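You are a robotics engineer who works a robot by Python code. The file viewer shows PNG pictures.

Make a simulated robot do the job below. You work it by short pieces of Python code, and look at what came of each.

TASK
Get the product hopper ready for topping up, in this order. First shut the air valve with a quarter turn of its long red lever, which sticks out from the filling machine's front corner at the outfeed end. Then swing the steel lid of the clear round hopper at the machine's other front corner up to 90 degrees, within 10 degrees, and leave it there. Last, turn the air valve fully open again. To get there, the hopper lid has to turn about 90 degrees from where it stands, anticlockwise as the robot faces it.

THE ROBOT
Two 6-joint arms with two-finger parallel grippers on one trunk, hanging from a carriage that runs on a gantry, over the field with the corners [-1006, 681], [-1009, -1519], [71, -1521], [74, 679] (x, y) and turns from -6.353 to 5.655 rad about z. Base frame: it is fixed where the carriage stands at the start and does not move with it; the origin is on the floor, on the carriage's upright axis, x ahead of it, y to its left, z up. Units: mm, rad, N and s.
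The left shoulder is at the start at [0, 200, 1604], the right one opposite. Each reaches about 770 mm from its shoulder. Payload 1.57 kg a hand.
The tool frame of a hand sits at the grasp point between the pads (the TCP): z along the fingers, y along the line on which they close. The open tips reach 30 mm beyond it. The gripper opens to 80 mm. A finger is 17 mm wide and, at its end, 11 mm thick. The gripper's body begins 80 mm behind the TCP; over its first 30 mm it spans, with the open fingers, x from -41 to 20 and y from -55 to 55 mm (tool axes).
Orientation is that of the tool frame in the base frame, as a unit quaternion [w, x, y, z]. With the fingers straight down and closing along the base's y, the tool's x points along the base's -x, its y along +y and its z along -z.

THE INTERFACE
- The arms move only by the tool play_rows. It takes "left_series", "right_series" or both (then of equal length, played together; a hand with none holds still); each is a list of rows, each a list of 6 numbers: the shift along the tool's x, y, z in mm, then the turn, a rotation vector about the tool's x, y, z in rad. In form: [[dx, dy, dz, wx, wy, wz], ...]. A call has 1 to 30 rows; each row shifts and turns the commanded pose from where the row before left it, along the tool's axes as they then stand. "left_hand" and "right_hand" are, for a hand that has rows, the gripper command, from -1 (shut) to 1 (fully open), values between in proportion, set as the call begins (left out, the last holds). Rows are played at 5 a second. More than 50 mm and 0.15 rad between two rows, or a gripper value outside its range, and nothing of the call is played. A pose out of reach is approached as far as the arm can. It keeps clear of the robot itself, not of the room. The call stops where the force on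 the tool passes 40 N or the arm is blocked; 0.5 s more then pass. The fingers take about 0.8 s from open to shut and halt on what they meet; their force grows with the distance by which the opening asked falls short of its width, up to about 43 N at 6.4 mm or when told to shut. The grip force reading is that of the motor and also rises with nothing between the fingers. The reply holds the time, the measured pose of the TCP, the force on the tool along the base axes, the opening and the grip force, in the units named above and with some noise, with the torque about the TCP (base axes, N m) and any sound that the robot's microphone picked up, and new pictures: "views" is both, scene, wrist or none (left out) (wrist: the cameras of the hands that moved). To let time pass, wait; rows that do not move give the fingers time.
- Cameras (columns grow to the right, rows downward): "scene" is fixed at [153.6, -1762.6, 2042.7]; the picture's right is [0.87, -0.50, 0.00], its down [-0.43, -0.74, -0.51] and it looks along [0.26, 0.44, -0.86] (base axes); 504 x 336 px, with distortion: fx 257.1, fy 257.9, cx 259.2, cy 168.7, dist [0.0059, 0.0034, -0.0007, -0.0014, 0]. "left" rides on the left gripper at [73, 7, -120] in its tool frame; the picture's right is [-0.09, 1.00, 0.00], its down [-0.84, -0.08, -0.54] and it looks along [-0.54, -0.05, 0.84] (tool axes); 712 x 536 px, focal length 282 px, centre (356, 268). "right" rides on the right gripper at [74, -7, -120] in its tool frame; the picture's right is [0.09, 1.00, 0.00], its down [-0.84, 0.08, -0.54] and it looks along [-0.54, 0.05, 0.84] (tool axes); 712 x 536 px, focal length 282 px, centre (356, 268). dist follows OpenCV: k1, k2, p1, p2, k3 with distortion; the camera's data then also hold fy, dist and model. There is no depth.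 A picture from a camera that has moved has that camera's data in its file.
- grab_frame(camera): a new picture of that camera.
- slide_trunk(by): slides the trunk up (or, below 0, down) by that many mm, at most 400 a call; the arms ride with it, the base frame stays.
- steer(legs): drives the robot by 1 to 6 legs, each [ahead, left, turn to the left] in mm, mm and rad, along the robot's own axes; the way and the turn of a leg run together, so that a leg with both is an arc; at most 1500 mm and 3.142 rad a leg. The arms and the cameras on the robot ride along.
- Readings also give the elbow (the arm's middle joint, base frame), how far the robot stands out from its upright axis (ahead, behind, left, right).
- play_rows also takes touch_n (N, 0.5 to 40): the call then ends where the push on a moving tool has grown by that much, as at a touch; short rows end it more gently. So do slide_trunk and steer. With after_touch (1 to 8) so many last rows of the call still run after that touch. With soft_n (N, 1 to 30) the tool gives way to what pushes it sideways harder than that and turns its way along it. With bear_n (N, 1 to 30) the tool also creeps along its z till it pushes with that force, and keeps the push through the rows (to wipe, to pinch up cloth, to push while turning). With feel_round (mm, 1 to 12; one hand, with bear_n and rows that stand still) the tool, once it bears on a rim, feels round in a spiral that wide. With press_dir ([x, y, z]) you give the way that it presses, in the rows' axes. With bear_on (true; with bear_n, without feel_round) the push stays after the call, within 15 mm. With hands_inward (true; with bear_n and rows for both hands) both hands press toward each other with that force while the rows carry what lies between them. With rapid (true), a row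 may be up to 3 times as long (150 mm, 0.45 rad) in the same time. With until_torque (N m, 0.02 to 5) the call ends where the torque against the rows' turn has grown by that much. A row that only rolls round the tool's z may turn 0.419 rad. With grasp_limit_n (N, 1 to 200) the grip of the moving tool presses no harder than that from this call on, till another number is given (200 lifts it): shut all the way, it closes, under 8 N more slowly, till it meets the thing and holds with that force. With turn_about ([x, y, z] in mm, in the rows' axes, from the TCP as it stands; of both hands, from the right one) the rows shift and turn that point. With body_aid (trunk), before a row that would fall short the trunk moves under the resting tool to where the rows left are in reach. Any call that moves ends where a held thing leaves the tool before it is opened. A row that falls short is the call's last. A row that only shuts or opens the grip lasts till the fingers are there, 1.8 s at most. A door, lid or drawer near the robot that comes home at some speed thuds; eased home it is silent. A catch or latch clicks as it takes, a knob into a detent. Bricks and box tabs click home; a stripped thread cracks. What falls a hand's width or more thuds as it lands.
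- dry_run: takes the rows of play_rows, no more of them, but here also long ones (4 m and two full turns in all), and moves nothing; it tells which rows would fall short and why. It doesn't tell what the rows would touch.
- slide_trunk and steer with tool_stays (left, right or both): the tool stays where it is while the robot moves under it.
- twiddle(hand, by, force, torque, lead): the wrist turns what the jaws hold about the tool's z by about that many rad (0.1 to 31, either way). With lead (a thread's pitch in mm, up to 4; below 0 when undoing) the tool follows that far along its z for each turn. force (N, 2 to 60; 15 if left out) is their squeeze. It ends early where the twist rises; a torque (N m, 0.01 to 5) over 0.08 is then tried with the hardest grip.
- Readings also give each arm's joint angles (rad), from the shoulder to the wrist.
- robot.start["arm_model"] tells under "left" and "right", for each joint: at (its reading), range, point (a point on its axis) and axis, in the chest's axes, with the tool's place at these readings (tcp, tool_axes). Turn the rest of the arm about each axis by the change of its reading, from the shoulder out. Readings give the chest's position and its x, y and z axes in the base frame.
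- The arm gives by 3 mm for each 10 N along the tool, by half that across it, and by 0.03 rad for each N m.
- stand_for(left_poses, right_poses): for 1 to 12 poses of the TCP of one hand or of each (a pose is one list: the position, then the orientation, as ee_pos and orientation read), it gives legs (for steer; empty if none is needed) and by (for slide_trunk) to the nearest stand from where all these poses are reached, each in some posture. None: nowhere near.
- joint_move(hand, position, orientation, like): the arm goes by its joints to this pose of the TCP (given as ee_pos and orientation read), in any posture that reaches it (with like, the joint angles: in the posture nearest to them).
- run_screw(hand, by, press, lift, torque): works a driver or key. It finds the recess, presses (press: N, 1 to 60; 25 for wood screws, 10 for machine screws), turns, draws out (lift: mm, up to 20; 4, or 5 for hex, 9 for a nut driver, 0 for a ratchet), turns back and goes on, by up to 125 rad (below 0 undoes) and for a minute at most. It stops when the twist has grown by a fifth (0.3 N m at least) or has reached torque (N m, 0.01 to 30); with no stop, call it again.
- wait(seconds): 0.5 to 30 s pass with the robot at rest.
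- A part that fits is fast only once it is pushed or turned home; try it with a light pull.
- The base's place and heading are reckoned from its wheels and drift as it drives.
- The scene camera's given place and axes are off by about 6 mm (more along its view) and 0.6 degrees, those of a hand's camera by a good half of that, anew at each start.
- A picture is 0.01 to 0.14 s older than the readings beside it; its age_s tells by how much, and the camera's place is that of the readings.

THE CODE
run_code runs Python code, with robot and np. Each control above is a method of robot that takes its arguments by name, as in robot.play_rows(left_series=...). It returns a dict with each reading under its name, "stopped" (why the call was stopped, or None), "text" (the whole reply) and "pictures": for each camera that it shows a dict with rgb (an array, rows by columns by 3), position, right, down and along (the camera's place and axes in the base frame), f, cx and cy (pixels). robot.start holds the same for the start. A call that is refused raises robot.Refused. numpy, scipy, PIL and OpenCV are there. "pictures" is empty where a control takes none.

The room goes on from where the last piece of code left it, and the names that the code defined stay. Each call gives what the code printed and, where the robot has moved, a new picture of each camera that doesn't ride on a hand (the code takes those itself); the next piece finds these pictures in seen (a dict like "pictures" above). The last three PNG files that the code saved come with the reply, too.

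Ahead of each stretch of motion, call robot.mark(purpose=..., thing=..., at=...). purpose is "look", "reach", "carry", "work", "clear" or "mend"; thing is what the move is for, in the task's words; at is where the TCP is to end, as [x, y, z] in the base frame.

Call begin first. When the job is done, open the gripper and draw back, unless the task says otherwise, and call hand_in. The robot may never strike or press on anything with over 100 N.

Request:
begin()

```text
The code runs in /workdir/runs/start0.
time: 0.0
left_ee_pos: [229.3, 200.5, 921.7]
left_orientation: [0.248, 0.0, 0.969, 0.0]
left_wrist_force: [0.8, -0.1, -0.1]
left_ft_torque: [0.01, 0.03, 0.0]
left_finger_gap: 79.9
left_gripper_force: 0.1
left_joint angles: [0.0, -0.211, 0.0, 1.045, -0.002, -0.335, 0.002]
left_elbow: [-31.1, 198.7, 1300.6]
right_ee_pos: [245.1, -229.6, 922.7]
right_orientation: [0.0, 0.0, 1.0, 0.001]
right_wrist_force: [0.3, -0.5, 0.6]
right_ft_torque: [0.02, -0.02, 0.01]
right_finger_gap: 80.1
right_gripper_force: 0.1
right_joint angles: [0.129, 0.131, 0.0, 0.831, 0.0, -0.96, -0.129]
right_elbow: [71.8, -208.4, 1309.0]
trunk travel left (down, up): [-604.0, 32.0]
robot x, y, heading: [0.2, -0.9, 0.002]
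stands out: [286.0, 94.0, 263.0, 286.0]
chest position: [1.0, -0.5, 1603.8]
chest axes: [[1.0, 0.0, 0.0], [0.0, 1.0, 0.0], [0.0, 0.0, 1.0]]
at 0 s; pictures: scene
```

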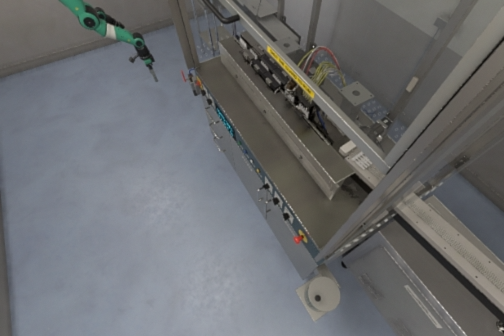

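```python
import numpy as np, cv2
from PIL import Image
s=robot.start
print(s.keys())
print(s['arm_model'])
print(s['text'])
for c in ['scene','left','right']:
    r=robot.grab_frame(camera=c)
    p=r['pictures'][c]
    print(c,{k:v for k,v in p.items() if k!='rgb'})
    im=Image.fromarray(p['rgb'])
    if c=='scene': im=im.resize((1512,1008),Image.LANCZOS)
    im.save(c+'.png')
```

```text
dict_keys(['stopped', 'text', 'time', 'left_ee_pos', 'left_orientation', 'left_wrist_force', 'left_ft_torque', 'left_finger_gap', 'left_gripper_force', 'left_joint angles', 'left_elbow', 'right_ee_pos', 'right_orientation', 'right_wrist_force', 'right_ft_torque', 'right_finger_gap', 'right_gripper_force', 'right_joint angles', 'right_elbow', 'trunk travel left (down, up)', 'robot x, y, heading', 'stands out', 'chest position', 'chest axes', 'pictures', 'arm_model'])
{'left': {'at': [-0.00052, -0.21049, 0.0, 1.04563, -0.00157, -0.33458, 0.00175], 'range': [[-1.8675, 1.8675], [-1.15192, 2.16421], [0.0, 0.0], [0.03491, 2.56563], [-2.86234, 2.86234], [-0.95993, 2.00713], [-3.00197, 3.00197]], 'point': [[0.0, 199.6, 95.2], [0.0, 199.6, 0.0], [-19.0, 199.6, -88.8], [-30.6, 199.6, -303.2], [2.7, 199.6, -378.4], [121.2, 199.5, -485.7], [154.8, 199.5, -547.1]], 'axis': [[0.0, 0.0, 1.0], [-0.0006, -1.0, 0.0], [0.0, 0.0, 0.0], [-0.0006, -1.0, 0.0], [-0.7413, 0.0004, 0.6711], [-0.0016, -1.0, -0.0012], [-0.4798, -0.0003, 0.8774]], 'slides': [False, False, False, False, False, False, False], 'tcp': [229.2, 199.6, -683.1], 'tool_axes': [[-0.8774, 0.0002, -0.4798], [0.0001, 1.0, 0.0003], [0.4798, 0.0003, -0.8774]]}, 'right': {'at': [0.1295, 0.1302, 0.0, 0.83025, 0.00017, -0.95993, -0.1295], 'range': [[-1.8675, 1.8675], [-1.15192, 2.16421], [0.0, 0.0], [0.03491, 2.56563], [-2.86234, 2.86234], [-0.95993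, 2.00713], [-3.00197, 3.00197]], 'point': [[0.0, -199.6, 95.2], [0.0, -199.6, 0.0], [11.7, -201.1, -90.1], [71.9, -208.9, -296.0], [114.0, -214.4, -366.5], [243.9, -231.3, -458.1], [244.0, -231.3, -528.1]], 'axis': [[0.0, 0.0, -1.0], [-0.1291, -0.9916, 0.0], [0.0, 0.0, 0.0], [-0.1291, -0.9916, 0.0], [0.8126, -0.1058, -0.5731], [-0.1292, -0.9916, -0.0002], [0.0006, 0.0001, -1.0]], 'slides': [False, False, False, False, False, False, False], 'tcp': [244.0, -231.3, -683.1], 'tool_axes': [[-1.0, 0.0001, -0.0006], [0.0001, 1.0, 0.0001], [0.0006, 0.0001, -1.0]]}}
time: 0.0
left_ee_pos: [229.3, 200.5, 921.7]
left_orientation: [0.248, 0.0, 0.969, 0.0]
left_wrist_force: [0.8, -0.1, -0.1]
left_ft_torque: [0.01, 0.03, 0.0]
left_finger_gap: 79.9
left_gripper_force: 0.1
left_joint angles: [0.0, -0.211, 0.0, 1.045, -0.002, -0.335, 0.002]
left_elbow: [-31.1, 198.7, 1300.6]
right_ee_pos: [245.1, -229.6, 922.7]
right_orientation: [0.0, 0.0, 1.0, 0.001]
right_wrist_force: [0.3, -0.5, 0.6]
right_ft_torque: [0.02, -0.02, 0.01]
right_finger_gap: 80.1
right_gripper_force: 0.1
right_joint angles: [0.129, 0.131, 0.0, 0.831, 0.0, -0.96, -0.129]
right_elbow: [71.8, -208.4, 1309.0]
trunk travel left (down, up): [-604.0, 32.0]
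robot x, y, heading: [0.2, -0.9, 0.002]
stands out: [286.0, 94.0, 263.0, 286.0]
chest position: [1.0, -0.5, 1603.8]
chest axes: [[1.0, 0.0, 0.0], [0.0, 1.0, 0.0], [0.0, 0.0, 1.0]]
scene {'position': array([  153.6, -1762.6,  2042.7]), 'right': array([ 0.8654, -0.5012,  0.    ]), 'down': array([-0.431 , -0.7442, -0.5103]), 'along': array([ 0.2557,  0.4416, -0.86  ]), 'f': 257.1, 'cx': 259.2, 'cy': 168.7, 'fy': 257.9, 'dist': array([ 0.0059,  0.0034, -0.0007, -0.0014,  0.    ]), 'model': 'radial', 'age_s': 0.031}
left {'position': array([106.2, 207. , 991.6]), 'right': array([0.08  , 0.9958, 0.0447]), 'down': array([ 0.4753, -0.0775,  0.8764]), 'along': array([ 0.8763, -0.0488, -0.4794]), 'f': 282.5, 'cx': 356.0, 'cy': 268.0, 'age_s': 0.038}
right {'position': array([ 171.7, -240.3, 1042.3]), 'right': array([-9.240e-02,  9.958e-01,  1.000e-04]), 'down': array([0.8363, 0.0775, 0.5428]), 'along': array([ 0.5405,  0.0502, -0.8399]), 'f': 282.5, 'cx': 356.0, 'cy': 268.0, 'age_s': 0.049}
at 0 s; pictures: scene.png, left.png, right.png
```

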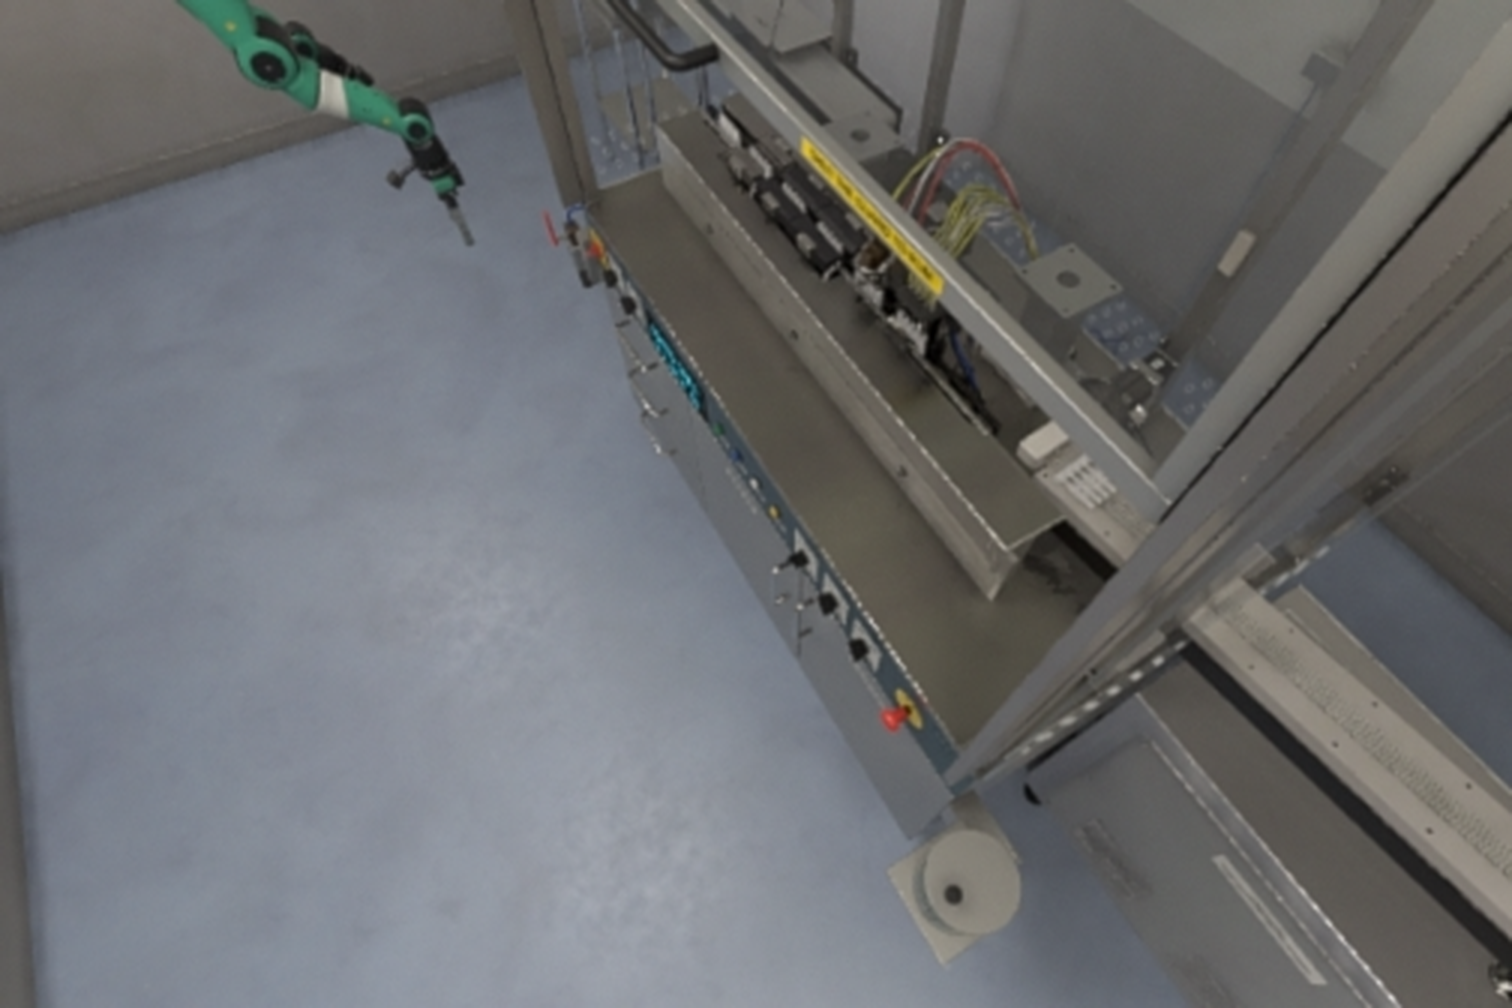

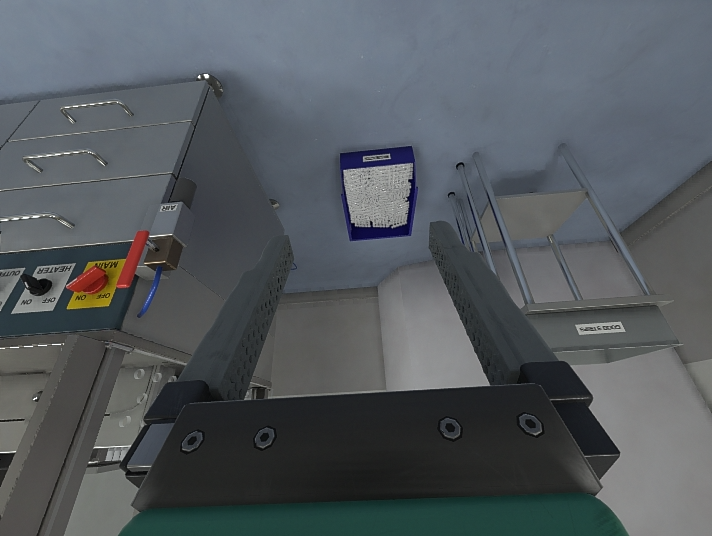

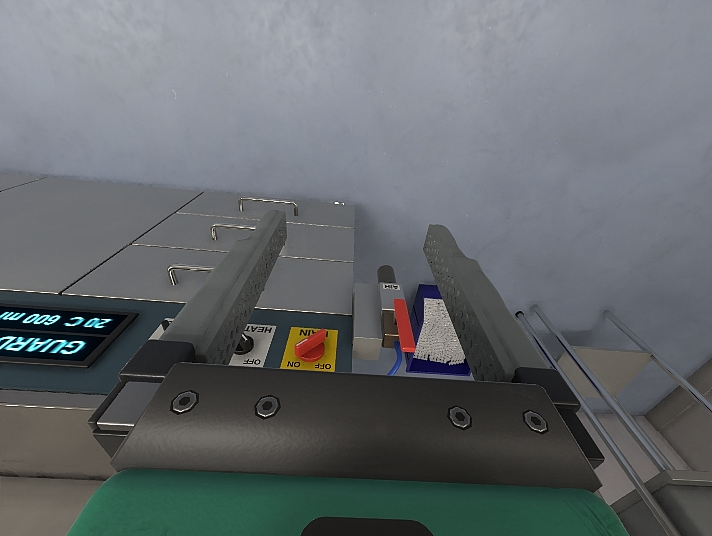

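```python
P0={c:robot.grab_frame(camera=c)['pictures'][c] for c in ['scene','left','right']}
def crop(p,x0,y0,x1,y1,k,name,grid=10):
    from PIL import ImageDraw
    im=Image.fromarray(p['rgb']).crop((x0,y0,x1,y1)).resize(((x1-x0)*k,(y1-y0)*k),Image.BICUBIC)
    d=ImageDraw.Draw(im)
    for x in range((x0//grid+1)*grid,x1,grid):
        d.line([((x-x0+.5)*k,0),((x-x0+.5)*k,8)],fill='yellow'); d.text(((x-x0+.5)*k+2,8),str(x),fill='yellow')
    for y in range((y0//grid+1)*grid,y1,grid):
        d.line([(0,(y-y0+.5)*k),(8,(y-y0+.5)*k)],fill='yellow'); d.text((10,(y-y0+.5)*k-5),str(y),fill='yellow')
    im.save(name)
crop(P0['left'],100,170,220,330,7,'a.png')
crop(P0['right'],340,255,440,385,8,'b.png')
crop(P0['scene'],165,55,225,115,16,'c.png')
```

```text
at 0 s; pictures: a.png, b.png, c.png
```

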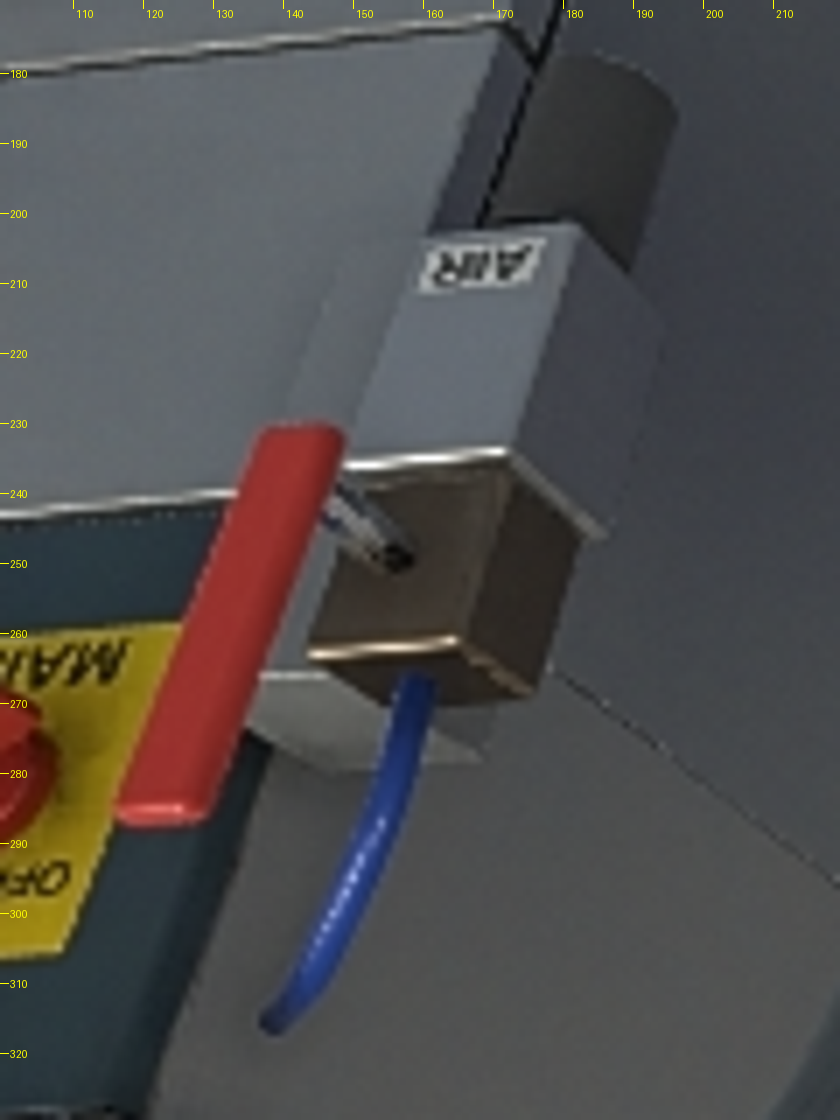

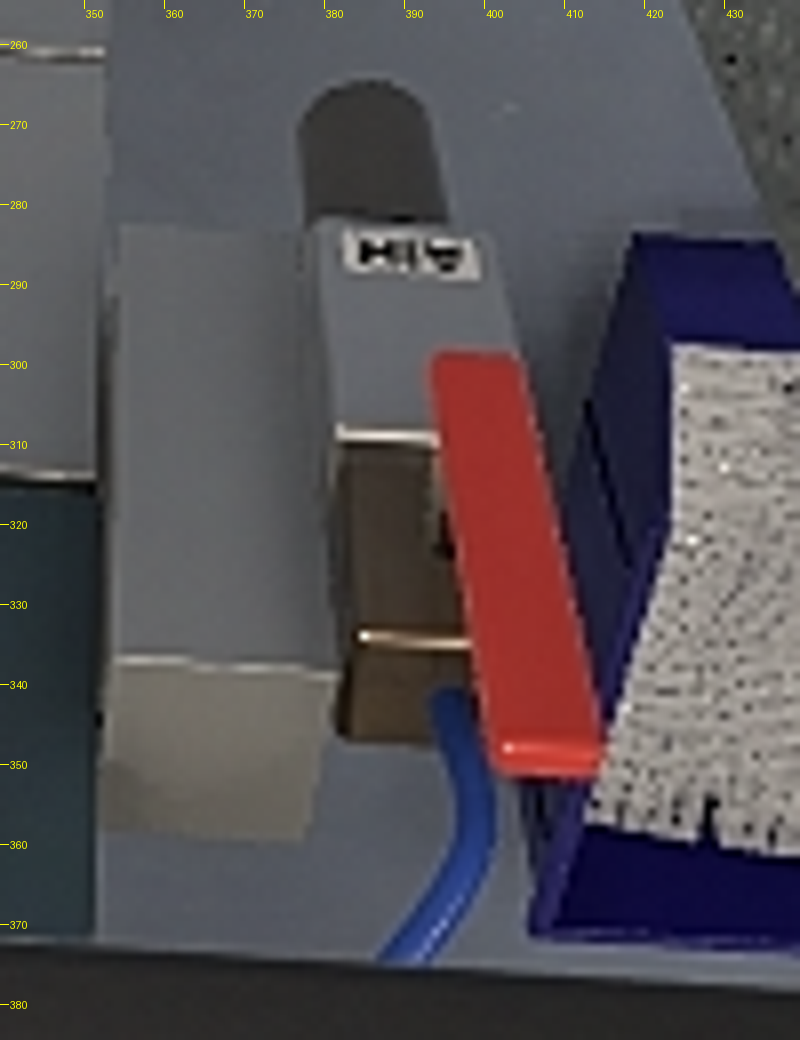

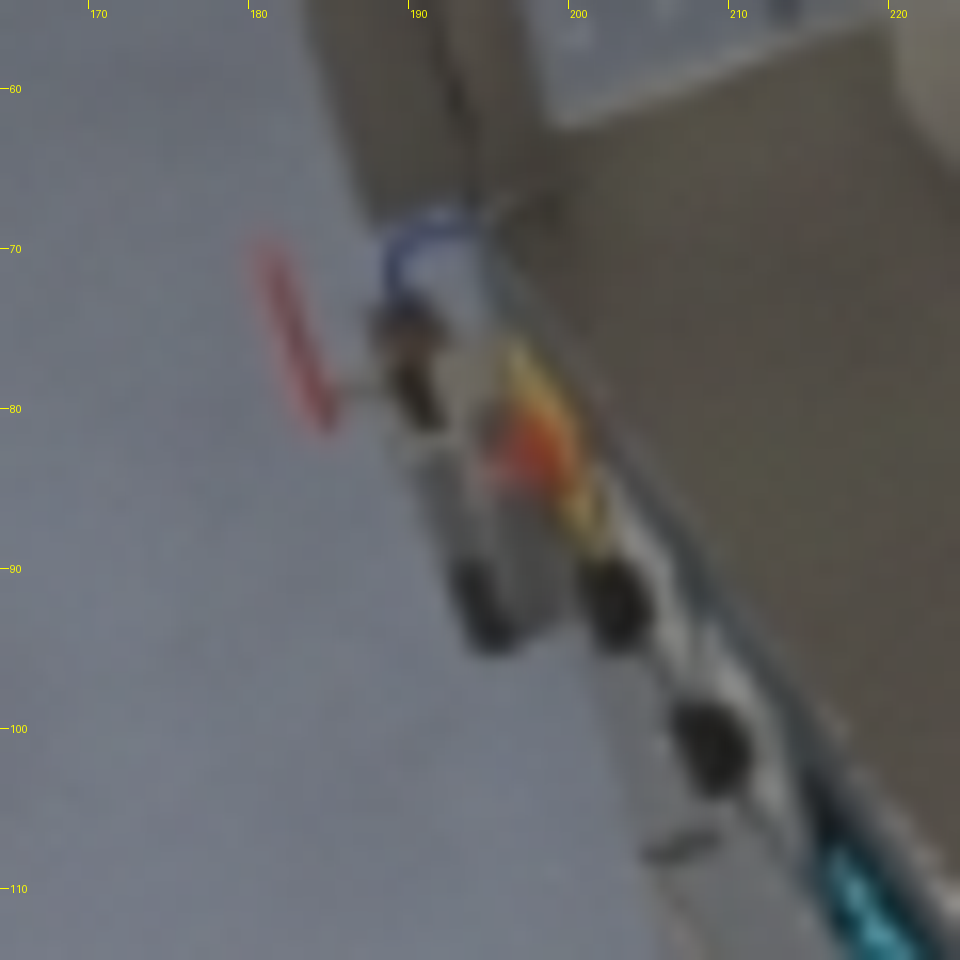

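```python
def ray(p,u,v):
    if 'dist' in p:
        K=np.array([[p['f'],0,p['cx']],[0,p['fy'],p['cy']],[0,0,1]])
        x,y=cv2.undistortPoints(np.array([[[u,v]]],float),K,np.array(p['dist']))[0,0]
    else: x,y=(u-p['cx'])/p['f'],(v-p['cy'])/p['f']
    d=x*np.array(p['right'])+y*np.array(p['down'])+np.array(p['along'])
    return np.array(p['position']),d/np.linalg.norm(d)
def tri(*obs):
    A=np.zeros((3,3));b=np.zeros(3);R=[ray(*o) for o in obs]
    for o,d in R:
        M=np.eye(3)-np.outer(d,d);A+=M;b+=M@o
    X=np.linalg.solve(A,b)
    return X.round(1),[round(float(np.linalg.norm(np.cross(X-o,d))),1) for o,d in R]
def onp(p,u,v,ax,val):
    o,d=ray(p,u,v);return (o+d*(val-o[ax])/d[ax]).round(1)
def proj(p,X):
    q=np.array(X,float)-p['position'];x,y,z=q@p['right'],q@p['down'],q@p['along']
    if 'dist' in p:
        K=np.array([[p['f'],0,p['cx']],[0,p['fy'],p['cy']],[0,0,1]])
        return cv2.projectPoints(np.array([[x,y,z]]),np.zeros(3),np.zeros(3),K,np.array(p['dist']))[0][0,0]
    return np.array([p['cx']+p['f']*x/z,p['cy']+p['f']*y/z])
L,R_,S=P0['left'],P0['right'],P0['scene']
print('top',tri((L,122.5,284.7),(R_,407.7,348)), tri((L,122.5,284.7),(R_,407.7,348),(S,181,69.5)))
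print('bot',tri((L,142,230.5),(R_,398.5,298.7)), tri((L,142,230.5),(R_,398.5,298.7),(S,184.7,81.3)))
print('top -y',tri((L,116.3,285),(R_,401,347.8)),'top +y',tri((L,128.5,284.3),(R_,414.5,348.3)))
print('brass top front -y',tri((L,143.5,263),(R_,384,334)))
print('block top front -y',tri((L,148.3,236),(R_,381.5,308.5)))
print('air label',tri((L,168.3,207.3),(R_,390.7,286.3)))
print('stem base',tri((L,156.3,249),(R_,396,322)))
print('main',tri((L,88,280),(R_,311,345)))
crop(S,280,245,360,330,12,'c.png')
```

```text
top (array([ 444.2, -149.2,  800.7]), [3.3, 3.3]) (array([ 442.7, -144.9,  807.3]), [2.0, 9.4, 10.6])
bot (array([ 441.3, -149.5,  706.8]), [3.5, 3.5]) (array([ 442. , -147.4,  710.4]), [0.5, 7.0, 6.6])
top -y (array([ 443.8, -157.9,  801. ]), [2.9, 2.9]) top +y (array([ 444.4, -140.4,  800.5]), [3.4, 3.4])
brass top front -y (array([ 484. , -168.4,  740.5]), [3.4, 3.4])
block top front -y (array([ 475.8, -169.7,  691.7]), [3.2, 3.2])
air label (array([ 472.7, -148.8,  632.6]), [3.3, 3.3])
stem base (array([ 478. , -148.5,  718.8]), [3.2, 3.2])
main (array([ 501.6, -276.3,  754.8]), [3.0, 3.0])
at 0 s; pictures: c.png
```

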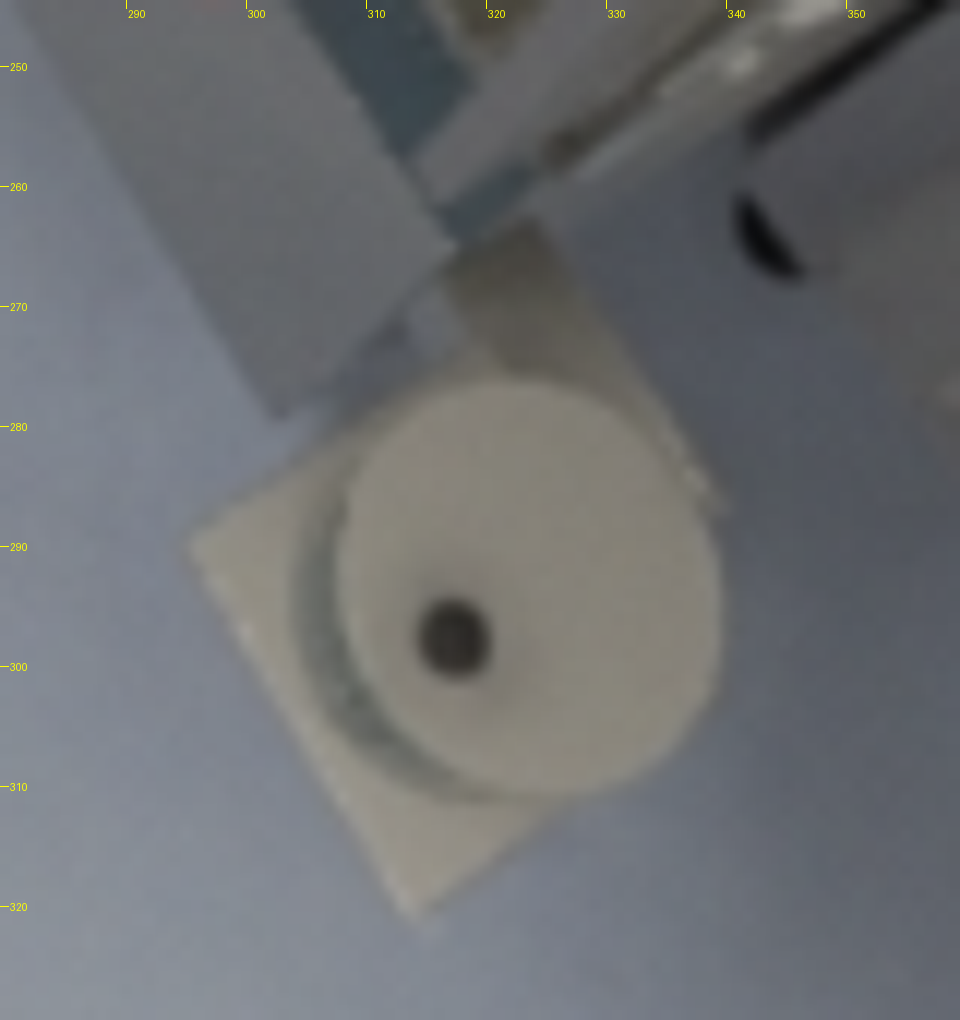

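```python
from scipy.spatial.transform import Rotation as Rot, Slerp
for z in (800,850,900):
    print(z,onp(S,215,100,2,z),onp(S,318.5,251,2,z),'lid',onp(S,323.7,293.5,2,z),'knob',onp(S,317.3,297.7,2,z))
for z in (550,650,750):
    print(z,onp(S,295,290,2,z),onp(S,314,321.5,2,z),onp(S,323.5,262.5,2,z),onp(S,340,287,2,z))
# panel lower edge seen from both hand cameras
print(tri((L,120,330),(R_,351,372)))
for u,v in [(60,293),(170,301),(351,314)]: print(onp(R_,u,v,2,690))
for u,v in [(0,252.5),(100,243),(132,240)]: print(onp(L,u,v,2,690))
AM=robot.start['arm_model']
def fk(hand,q):
    m=AM[hand];T=np.eye(4);pts=[]
    for i in range(7):
        a=np.array(m['axis'][i],float);p=np.array(m['point'][i],float)
        pts.append(T[:3,:3]@p+T[:3,3])
        if np.linalg.norm(a)<.5: continue
        Rm=Rot.from_rotvec(a/np.linalg.norm(a)*(q[i]-m['at'][i])).as_matrix()
        M=np.eye(4);M[:3,:3]=Rm;M[:3,3]=p-Rm@p;T=T@M
    return T[:3,:3]@m['tcp']+T[:3,3],T[:3,:3]@np.array(m['tool_axes']).T,pts
from scipy.optimize import least_squares
def ik(hand,pos,Rm,chest,q0):
    idx=[0,1,3,4,5,6];rg=np.array(AM[hand]['range'])[idx]
    def f(x):
        q=np.zeros(7);q[idx]=x;p,Rr,_=fk(hand,q)
        return np.r_[p-(np.array(pos)-chest),200*Rot.from_matrix(Rr.T@Rm).as_rotvec()]
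    r=least_squares(f,np.clip(np.array(q0)[idx],rg[:,0]+1e-3,rg[:,1]-1e-3),bounds=(rg[:,0],rg[:,1]))
    q=np.zeros(7);q[idx]=r.x;return q.round(2),round(float(np.linalg.norm(r.fun)),1)
def pitchR(a): # 0: fingers down, pi/2: fingers ahead
    z=np.array([np.sin(a),0,-np.cos(a)]);y=np.array([0,1.,0]);return np.c_[np.cross(y,z),y,z]
Rh=pitchR(np.pi/2)
for cz in (1304,1254,1204):
  ch=np.array([0,-349,cz]);print(cz)
  q0=[0,-.2,0,1,0,.7,0]
  print(ik('left',[360,-149,775],Rh,ch,q0),ik('left',[437,-149,775],Rh,ch,q0))
  for sg in (1,-1):
    print(ik('left',[437,-149-sg*57,718],Rh@Rot.from_rotvec([0,0,sg*np.pi/2]).as_matrix(),ch,q0))
```

```text
800 [ 534.3 -517.9  800. ] [  539.8 -1655.3   800. ] lid [  450.6 -1812.3   800. ] knob [  416.6 -1811.5   800. ]
850 [ 519. -568.  850.] [  524.3 -1659.7   850. ] lid [  438.6 -1810.3   850. ] knob [  406.  -1809.6   850. ]
900 [ 503.6 -618.1  900. ] [  508.7 -1664.    900. ] lid [  426.7 -1808.3   900. ] knob [  395.4 -1807.6   900. ]
550 [  389.4 -1733.1   550. ] [  391.6 -1898.6   550. ] [  604.1 -1697.8   550. ] [  604.1 -1840.8   550. ]
650 [  373.6 -1735.1   650. ] [  375.6 -1889.5   650. ] [  573.9 -1702.2   650. ] [  573.9 -1835.6   650. ]
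750 [  357.8 -1737.1   750. ] [  359.7 -1880.3   750. ] [  543.7 -1706.5   750. ] [  543.8 -1830.4   750. ]
(array([ 506.5, -209.3,  822.9]), [27.3, 27.3])
[ 488.1 -679.1  690. ]
[ 488.8 -510.9  690. ]
[ 489.7 -219.1  690. ]
[ 493.3 -464.3  690. ]
[ 490.7 -269.7  690. ]
[ 490.  -209.4  690. ]
1304
(array([ 0.  ,  0.14,  0.  ,  0.25, -0.  ,  1.17,  0.  ]), 2.6) (array([ 0.  ,  0.28,  0.  ,  0.25, -0.  ,  0.97,  0.  ]), 19.4)
(array([-0.24,  0.28,  0.  ,  0.25,  0.28,  0.85, -1.71]), 59.1)
(array([ 0.24,  0.28,  0.  ,  0.25, -0.29,  0.85,  1.72]), 59.0)
1254
(array([ 0.  , -0.19,  0.  ,  1.07, -0.  ,  0.69,  0.  ]), 0.0) (array([ 0.  ,  0.08,  0.  ,  0.78, -0.  ,  0.72,  0.  ]), 0.0)
(array([-0.25,  0.29,  0.  ,  0.25,  0.29,  0.95, -1.72]), 25.9)
(array([ 0.25,  0.29,  0.  ,  0.25, -0.3 ,  0.95,  1.72]), 25.9)
1204
(array([ 0.  , -0.32,  0.  ,  1.45, -0.01,  0.44,  0.01]), 0.0) (array([ 0.  , -0.08,  0.  ,  1.24, -0.  ,  0.41,  0.  ]), 0.0)
(array([-0.26,  0.15,  0.  ,  0.62,  0.36,  0.83, -1.82]), 0.0)
(array([ 0.26,  0.16,  0.  ,  0.62, -0.36,  0.83,  1.82]), 0.0)
at 0 s; pictures: none, as the robot has not moved
```

```python
st=robot.start
def q2R(q): return Rot.from_quat([q[1],q[2],q[3],q[0]]).as_matrix()
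def R2q(Rm):
    x,y,z,w=Rot.from_matrix(Rm).as_quat();return [w,x,y,z]
def pose(hand,r=None):
    r=r or st;return np.array(r[hand+'_ee_pos'],float),q2R(r[hand+'_orientation'])
def to_rows(p,Rm,poses):
    rows=[]
    for p2,R2 in poses:
        rows.append([float(v) for v in np.r_[Rm.T@(p2-p),Rot.from_matrix(Rm.T@R2).as_rotvec()]]);p,Rm=p2,R2
    return rows
def ease(n):
    w=np.minimum(np.minimum(np.arange(1,n+1),np.arange(n,0,-1)),2.5);return np.cumsum(w)/w.sum()
def line(p,Rm,p2,R2,step=35,rstep=.12,n=None):
    p2=np.array(p2,float);w=Rot.from_matrix(Rm.T@R2).as_rotvec()
    n=n or int(np.ceil(max(np.linalg.norm(p2-p)/step,np.linalg.norm(w)/rstep)+1.6))
    return [(p+(p2-p)*t,Rm@Rot.from_rotvec(w*t).as_matrix()) for t in ease(n)]
def show(r,hands=('left','right')):
    global st;st=r
    print('t',r['time'],'stopped',r['stopped'],'base',r['robot x, y, heading'],'chest',r['chest position'])
    for h in hands:
        print(h,r[h+'_ee_pos'],r[h+'_orientation'],'F',r[h+'_wrist_force'],'T',r[h+'_ft_torque'],'gap',r[h+'_finger_gap'],r[h+'_gripper_force'],'q',r[h+'_joint angles'])
    known=set(robot.start.keys())
    for k in r:
        if k not in known: print(k,r[k])
robot.mark(purpose='reach',thing='red lever of the air valve',at=[437,-149,775])
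r=robot.steer(legs=[[0,-349,0]]);show(r)
P1={c:robot.grab_frame(camera=c)['pictures'][c] for c in ['left','right']}
r=robot.slide_trunk(by=-400);show(r)
p,Rm=pose('left')
rows=to_rows(p,Rm,line(p,Rm,[365,-149,775],Rh))
print(robot.dry_run(left_series=rows)['text'])
Image.fromarray(P1['left']['rgb']).save('a.png');Image.fromarray(P1['right']['rgb']).save('b.png')
```

```text
t 2.4 stopped None base [-1.5, -345.4, 0.003] chest [0.1, -346.8, 1603.8]
left [229.5, -147.3, 920.4] [0.248, 0.0, 0.969, 0.0] F [-0.7, 0.3, 0.7] T [-0.03, -0.01, 0.04] gap 79.9 0.1 q [0.0, -0.211, 0.0, 1.045, -0.002, -0.335, 0.002]
right [244.3, -577.7, 921.8] [0.0, 0.0, 1.0, 0.001] F [-1.0, -0.1, 0.3] T [0.0, -0.02, -0.02] gap 80.1 0.0 q [0.129, 0.131, 0.0, 0.831, 0.0, -0.96, -0.129]
t 7.8 stopped None base [-1.5, -345.9, 0.003] chest [-0.3, -348.1, 1204.5]
left [230.3, -148.4, 520.9] [0.248, 0.0, 0.969, 0.0] F [-0.9, 0.7, -0.3] T [0.0, -0.02, 0.06] gap 79.9 0.1 q [0.002, -0.213, 0.0, 1.052, 0.002, -0.339, -0.002]
right [244.3, -579.1, 520.5] [0.0, 0.0, 1.0, 0.001] F [-0.3, 0.4, 0.3] T [-0.03, 0.01, -0.01] gap 80.1 0.1 q [0.129, 0.129, 0.0, 0.833, 0.0, -0.962, -0.129]
every row is in reach
at 8 s; pictures: scene, a.png, b.png
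```

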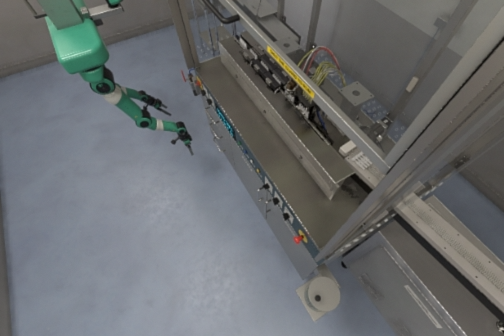

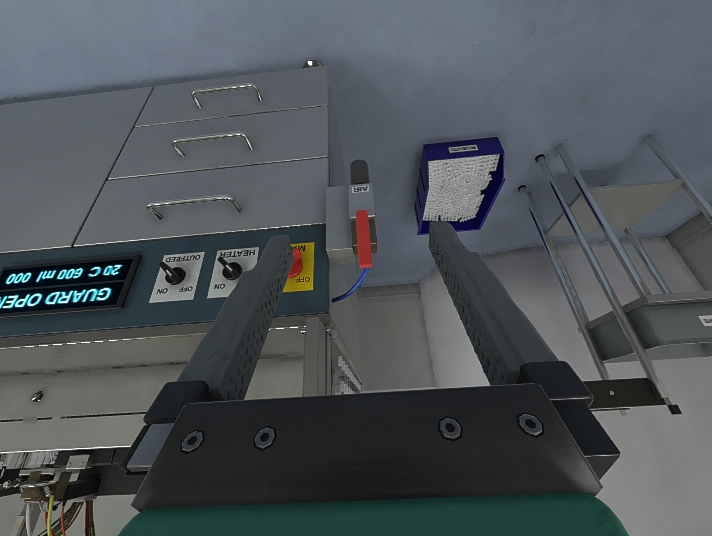

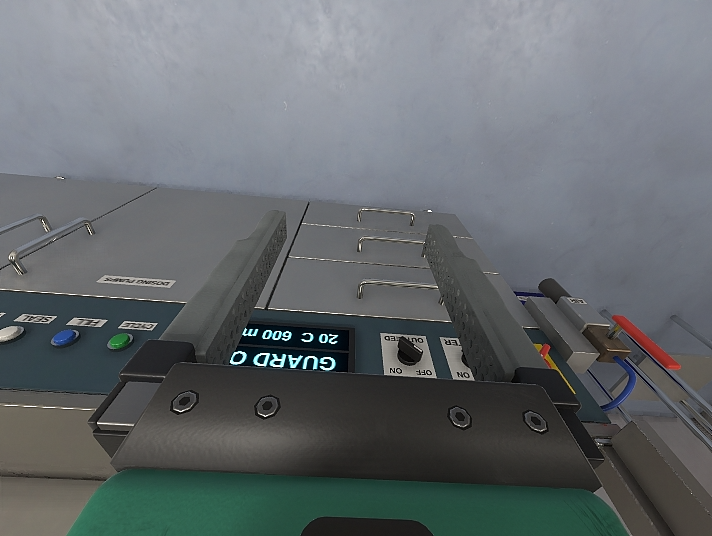

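```python
P2={c:robot.grab_frame(camera=c)['pictures'][c] for c in ['left','right']}
r=robot.play_rows(left_series=rows,left_hand=0.2,views='wrist');show(r,['left'])
P3=robot.grab_frame(camera='left')['pictures']['left']
Image.fromarray(P3['rgb']).save('a.png')
crop(P3,280,20,440,260,5,'b.png')
crop(P1['left'],320,150,400,290,8,'c.png')
print({k:v for k,v in P3.items() if k!='rgb'})
```

```text
t 10.6 stopped None base [-1.5, -345.9, 0.003] chest [-0.3, -348.1, 1204.5]
left [365.4, -149.2, 776.4] [0.707, 0.0, 0.707, -0.002] F [-0.7, -0.6, 0.3] T [0.01, 0.01, -0.01] gap 47.9 0.1 q [-0.003, -0.304, 0.0, 1.44, 0.002, 0.435, 0.0]
left joints allow a turn about the tool's z of [2.967, -2.967]
{'position': array([ 244.4, -141.5,  701.9]), 'right': array([0.0014, 0.9959, 0.0904]), 'down': array([-0.5416, -0.0752,  0.8372]), 'along': array([ 0.8407, -0.0501,  0.5392]), 'f': 282.5, 'cx': 356.0, 'cy': 268.0, 'age_s': 0.029}
at 11 s; pictures: scene, a.png, b.png, c.png
```

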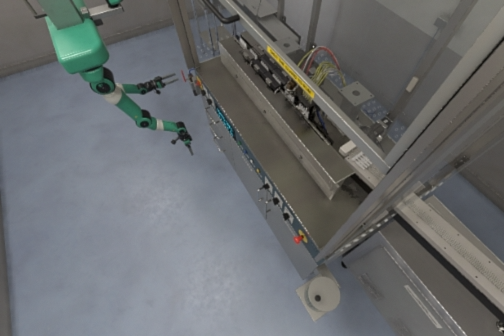

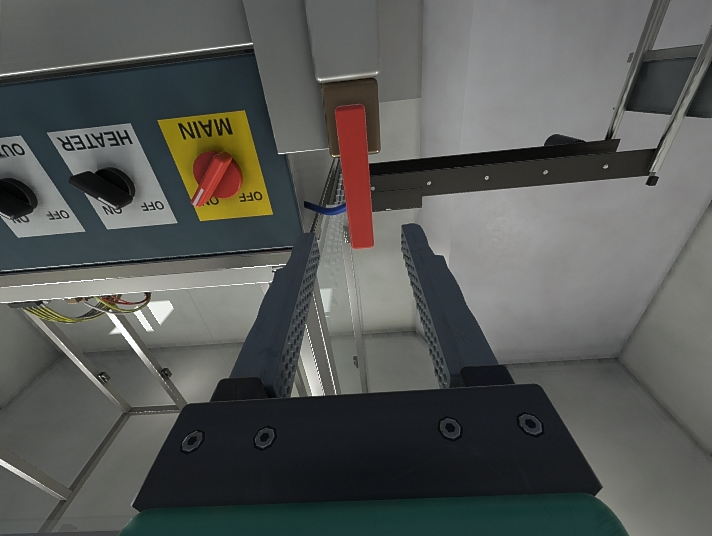

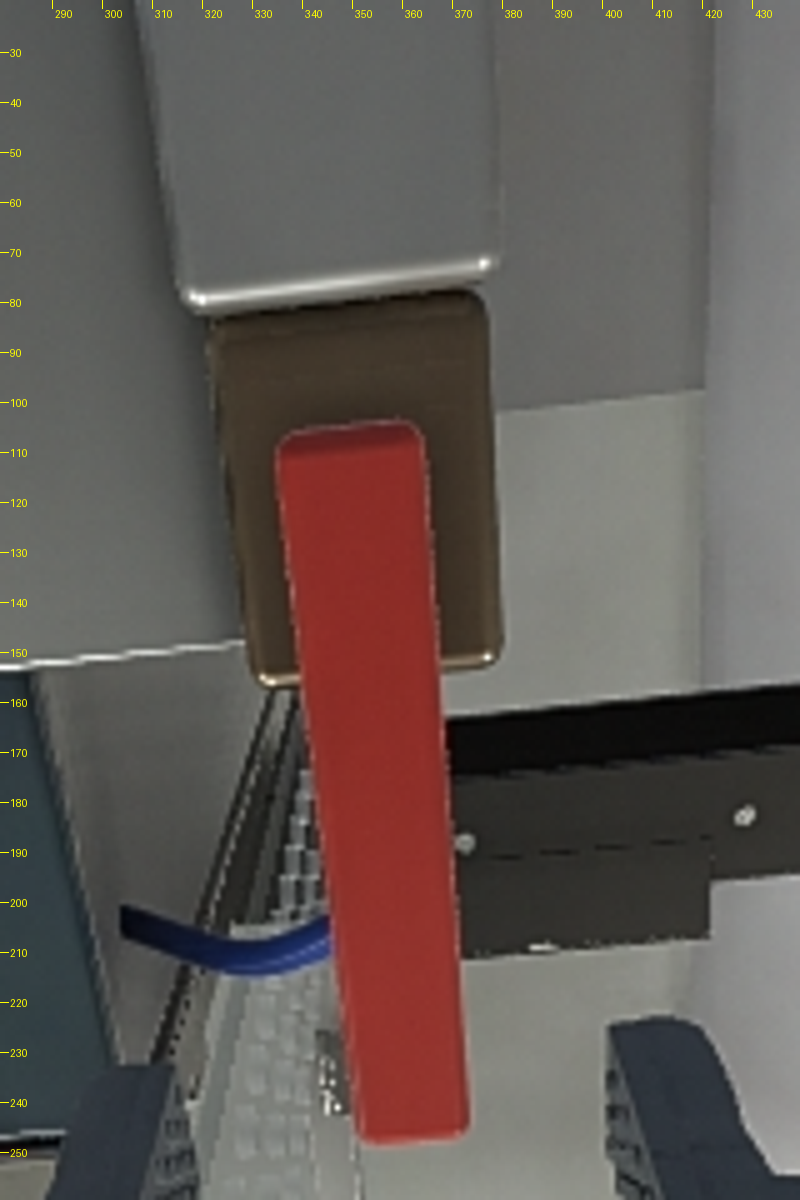

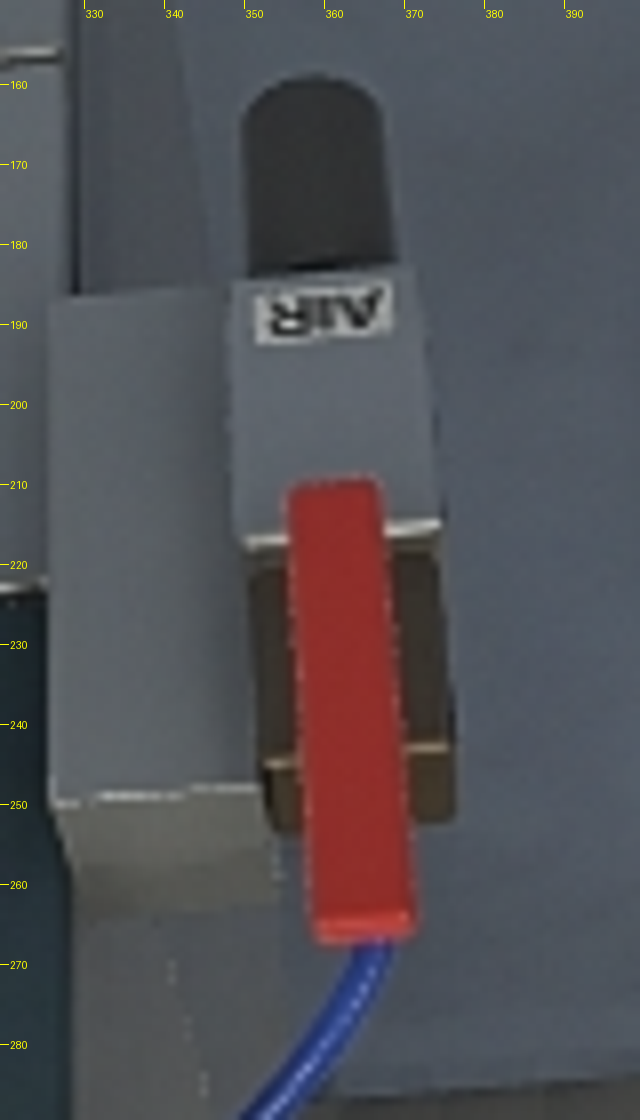

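```python
L1=P1['left']
print('top',tri((L1,364.7,264),(P3,362.3,247.5)),tri((L1,364.7,264),(P3,362.3,247.5),(L,122.5,284.7)))
print('bot',tri((L1,361,209.3),(P3,349,105.5)),tri((L1,361,209.3),(P3,349,105.5),(L,142,230.3)))
print('brass top',tri((L1,364,243.8),(P3,354.5,155)),tri((L1,364,243.8),(P3,354.5,155),(L,154.3,262)))
print('block top',tri((L1,362,216),(P3,348,78.5)))
for x in (476,480,484): print('stem',onp(L,156.3,249,0,x),onp(P3,349,80,0,x),onp(P3,354.5,155.3,0,x))
for u,v in [(335,108),(364,105),(351,248),(373.5,246.5)]: print(onp(P3,u,v,0,441))
print('tips',onp(P3,314,233,0,395),onp(P3,401,225,0,395))
Image.fromarray(P2['left']['rgb']).save('a.png')
crop(P1['right'],580,295,700,385,8,'b.png')
```

```text
top (array([ 438. , -146.4,  807.6]), [0.0, 0.0]) (array([ 440.5, -145.6,  806.8]), [1.0, 2.1, 2.4])
bot (array([ 440.5, -146.6,  711.3]), [0.3, 0.3]) (array([ 441.2, -146.5,  711. ]), [0.2, 0.5, 0.4])
brass top (array([ 480.5, -146.6,  747.4]), [0.5, 0.5]) (array([ 481.8, -146.2,  746.6]), [0.0, 1.5, 1.5])
block top (array([ 474.2, -146.4,  697.1]), [0.4, 0.4])
stem [ 476.  -143.9  724.1] [ 476.  -146.3  698. ] [ 476.  -147.1  746.8]
stem [ 480.  -147.7  721.2] [ 480.  -146.4  697.9] [ 480.  -147.2  747.5]
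stem [ 484.  -151.5  718.3] [ 484.  -146.4  697.9] [ 484.  -147.3  748.3]
[ 441.  -155.5  711.9]
[ 441.  -137.8  711.9]
[ 441.  -155.5  808.9]
[ 441.  -137.6  809.1]
tips [ 395.  -172.8  771.9] [ 395.  -121.9  771.4]
at 11 s; pictures: a.png, b.png
```

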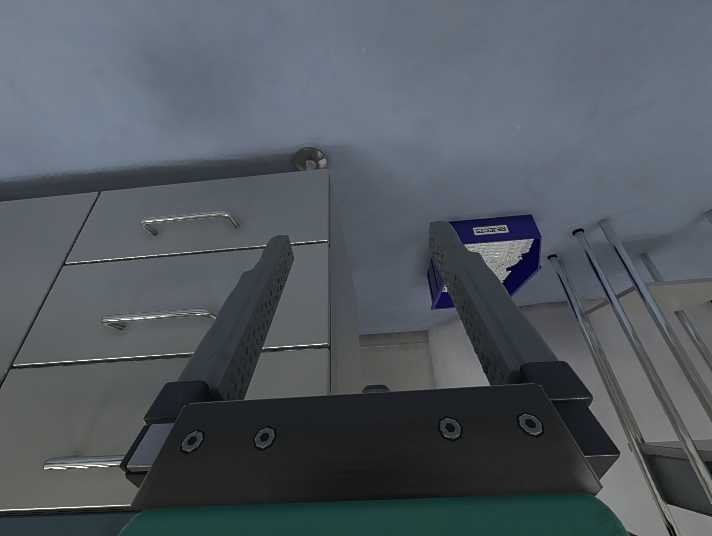

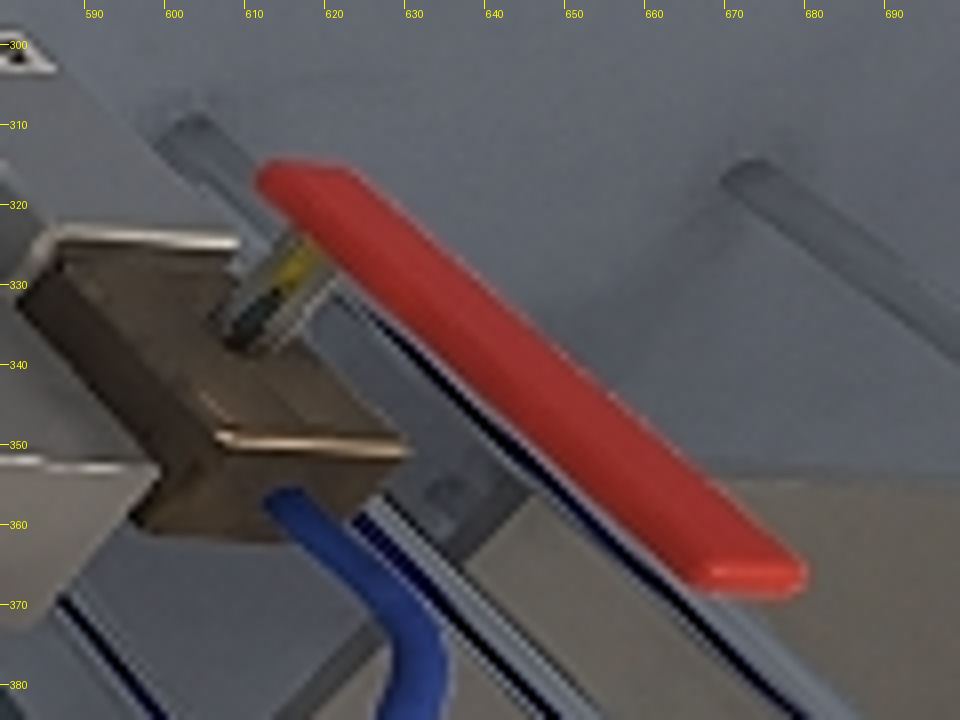

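```python
robot.mark(purpose='reach',thing='red lever of the air valve',at=[437,-148.5,786])
p,Rm=pose('left')
r=robot.play_rows(left_series=to_rows(p,Rm,line(p,Rm,[437,-148.5,786],Rh,step=25)));show(r,['left'])
P4=robot.grab_frame(camera='left')['pictures']['left']
Image.fromarray(P4['rgb']).save('a.png')
if r['stopped'] is None:
    r=robot.play_rows(left_series=[[0]*6],left_hand=-1,views='wrist');show(r,['left'])
    Image.fromarray(r['pictures']['left']['rgb']).save('b.png')
```

```text
t 12.2 stopped None base [-1.5, -345.9, 0.003] chest [-0.2, -348.1, 1204.5]
left [437.9, -147.8, 783.6] [0.705, -0.001, 0.709, 0.002] F [0.6, -1.1, -0.2] T [-0.04, 0.0, 0.03] gap 47.9 0.0 q [-0.005, -0.099, 0.0, 1.311, 0.033, 0.356, -0.031]
left joints allow a turn about the tool's z of [2.967, -2.967]
t 13.2 stopped None base [-1.5, -345.9, 0.003] chest [0.1, -348.2, 1204.5]
left [436.6, -147.6, 785.0] [0.706, -0.002, 0.709, -0.002] F [1.9, 0.2, -0.6] T [-0.24, 0.02, -0.09] gap 17.1 43.1 q [-0.003, -0.101, 0.0, 1.311, 0.017, 0.356, -0.01]
left_mean force [-0.03, -0.11, 0.34]
right_mean force [-0.27, 0.27, 0.01]
left joints allow a turn about the tool's z of [2.967, -2.967]
at 13 s; pictures: scene, a.png, b.png
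```

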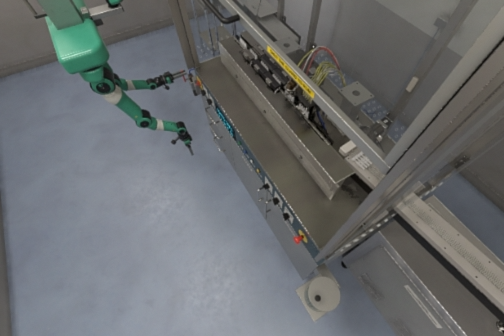

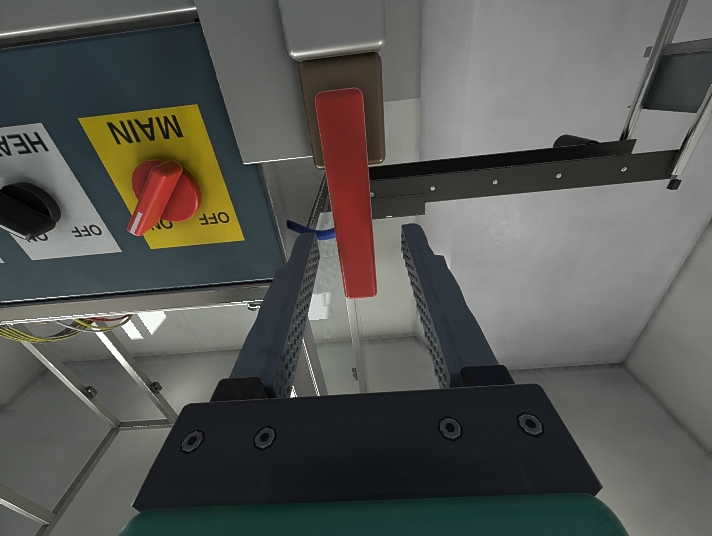

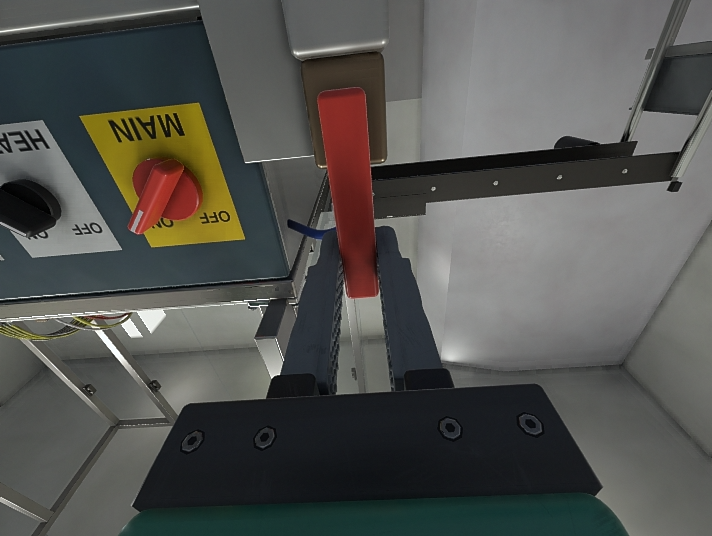

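```python
PIV=np.array([437,-147.8,721.])
def arc(p,Rm,piv,axis,angs):
    out=[]
    for a in angs:
        Q=Rot.from_rotvec(np.array(axis,float)*a).as_matrix();out.append((piv+Q@(p-piv),Q@Rm))
    return out
def valve_state(r,piv=None):
    piv=PIV if piv is None else piv
    p,Rm=pose('left',r);d=p-piv
    M=np.array(r['left_ft_torque'])+np.cross(d/1000,r['left_wrist_force'])
    print('angle by pos',np.degrees(np.arctan2(-d[1],d[2])).round(1),'by roll',np.degrees(np.arctan2(Rm[2,1],Rm[1,1])).round(1),'radius',np.hypot(d[1],d[2]).round(1),'M pivot',M.round(2))
robot.mark(purpose='work',thing='red lever of the air valve',at=[437,-212,721])
p,Rm=pose('left');pg,Rg=p,Rm
r=robot.play_rows(left_series=to_rows(p,Rm,arc(p,Rm,PIV,[1,0,0],np.arange(1,8)*.025)),touch_n=12,views='wrist');show(r,['left']);valve_state(r)
Image.fromarray(r['pictures']['left']['rgb']).save('b.png')
```

```text
t 14.8 stopped stopped in row 5 (left hand): the force on the tool changed by as much as was asked; the commanded pose now lies on the row's line, as far along as the tool got base [-0.3, -348.0, -0.001] chest [1.5, -347.0, 1204.3]
left [436.6, -148.0, 784.7] [0.705, 0.011, 0.709, 0.011] F [-0.6, 7.4, -0.3] T [-0.39, -0.05, -0.08] gap 17.7 43.2 q [-0.014, -0.099, 0.0, 1.307, 0.044, 0.358, -0.07]
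left joints allow a turn about the tool's z of [2.967, -3.142]
stopped in row 5 (left hand) the force on the tool changed by as much as was asked; the commanded pose now lies on the row's line, as far along as the tool got
angle by pos 0.2 by roll 1.8 radius 63.7 M pivot [-0.86 -0.09 -0.08]
at 15 s; pictures: scene, b.png
```

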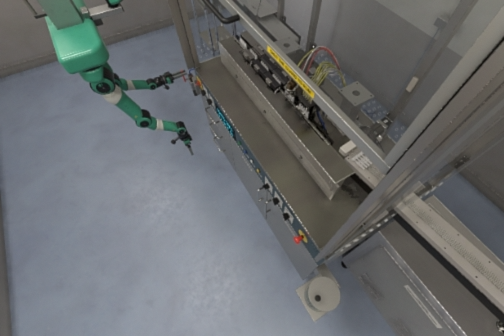

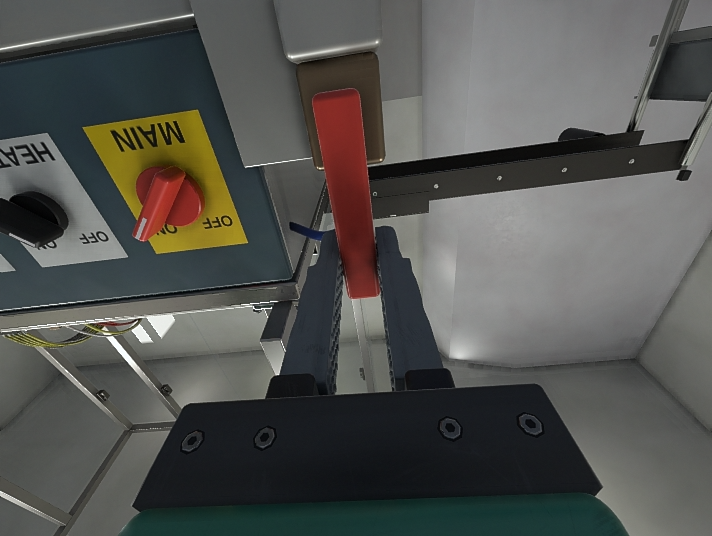

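```python
robot.mark(purpose='work',thing='red lever of the air valve',at=[437,-84,721])
p,Rm=pose('left')
r=robot.play_rows(left_series=to_rows(p,Rm,arc(pg,Rg,PIV,[1,0,0],-np.arange(1,9)*.03)),touch_n=20,views='wrist');show(r,['left']);valve_state(r)
Image.fromarray(r['pictures']['left']['rgb']).save('b.png')
```

```text
t 17.0 stopped None base [-0.3, -347.9, -0.001] chest [0.1, -346.7, 1205.0]
left [435.9, -134.9, 782.7] [0.703, -0.077, 0.703, -0.079] F [-0.6, 1.0, 3.1] T [0.34, 0.15, 0.16] gap 17.5 42.9 q [0.058, -0.094, 0.0, 1.292, -0.162, 0.377, 0.374]
left joints allow a turn about the tool's z of [3.316, -2.618]
angle by pos -11.8 by roll -12.7 radius 63.0 M pivot [0.32 0.12 0.17]
at 17 s; pictures: scene, b.png
```

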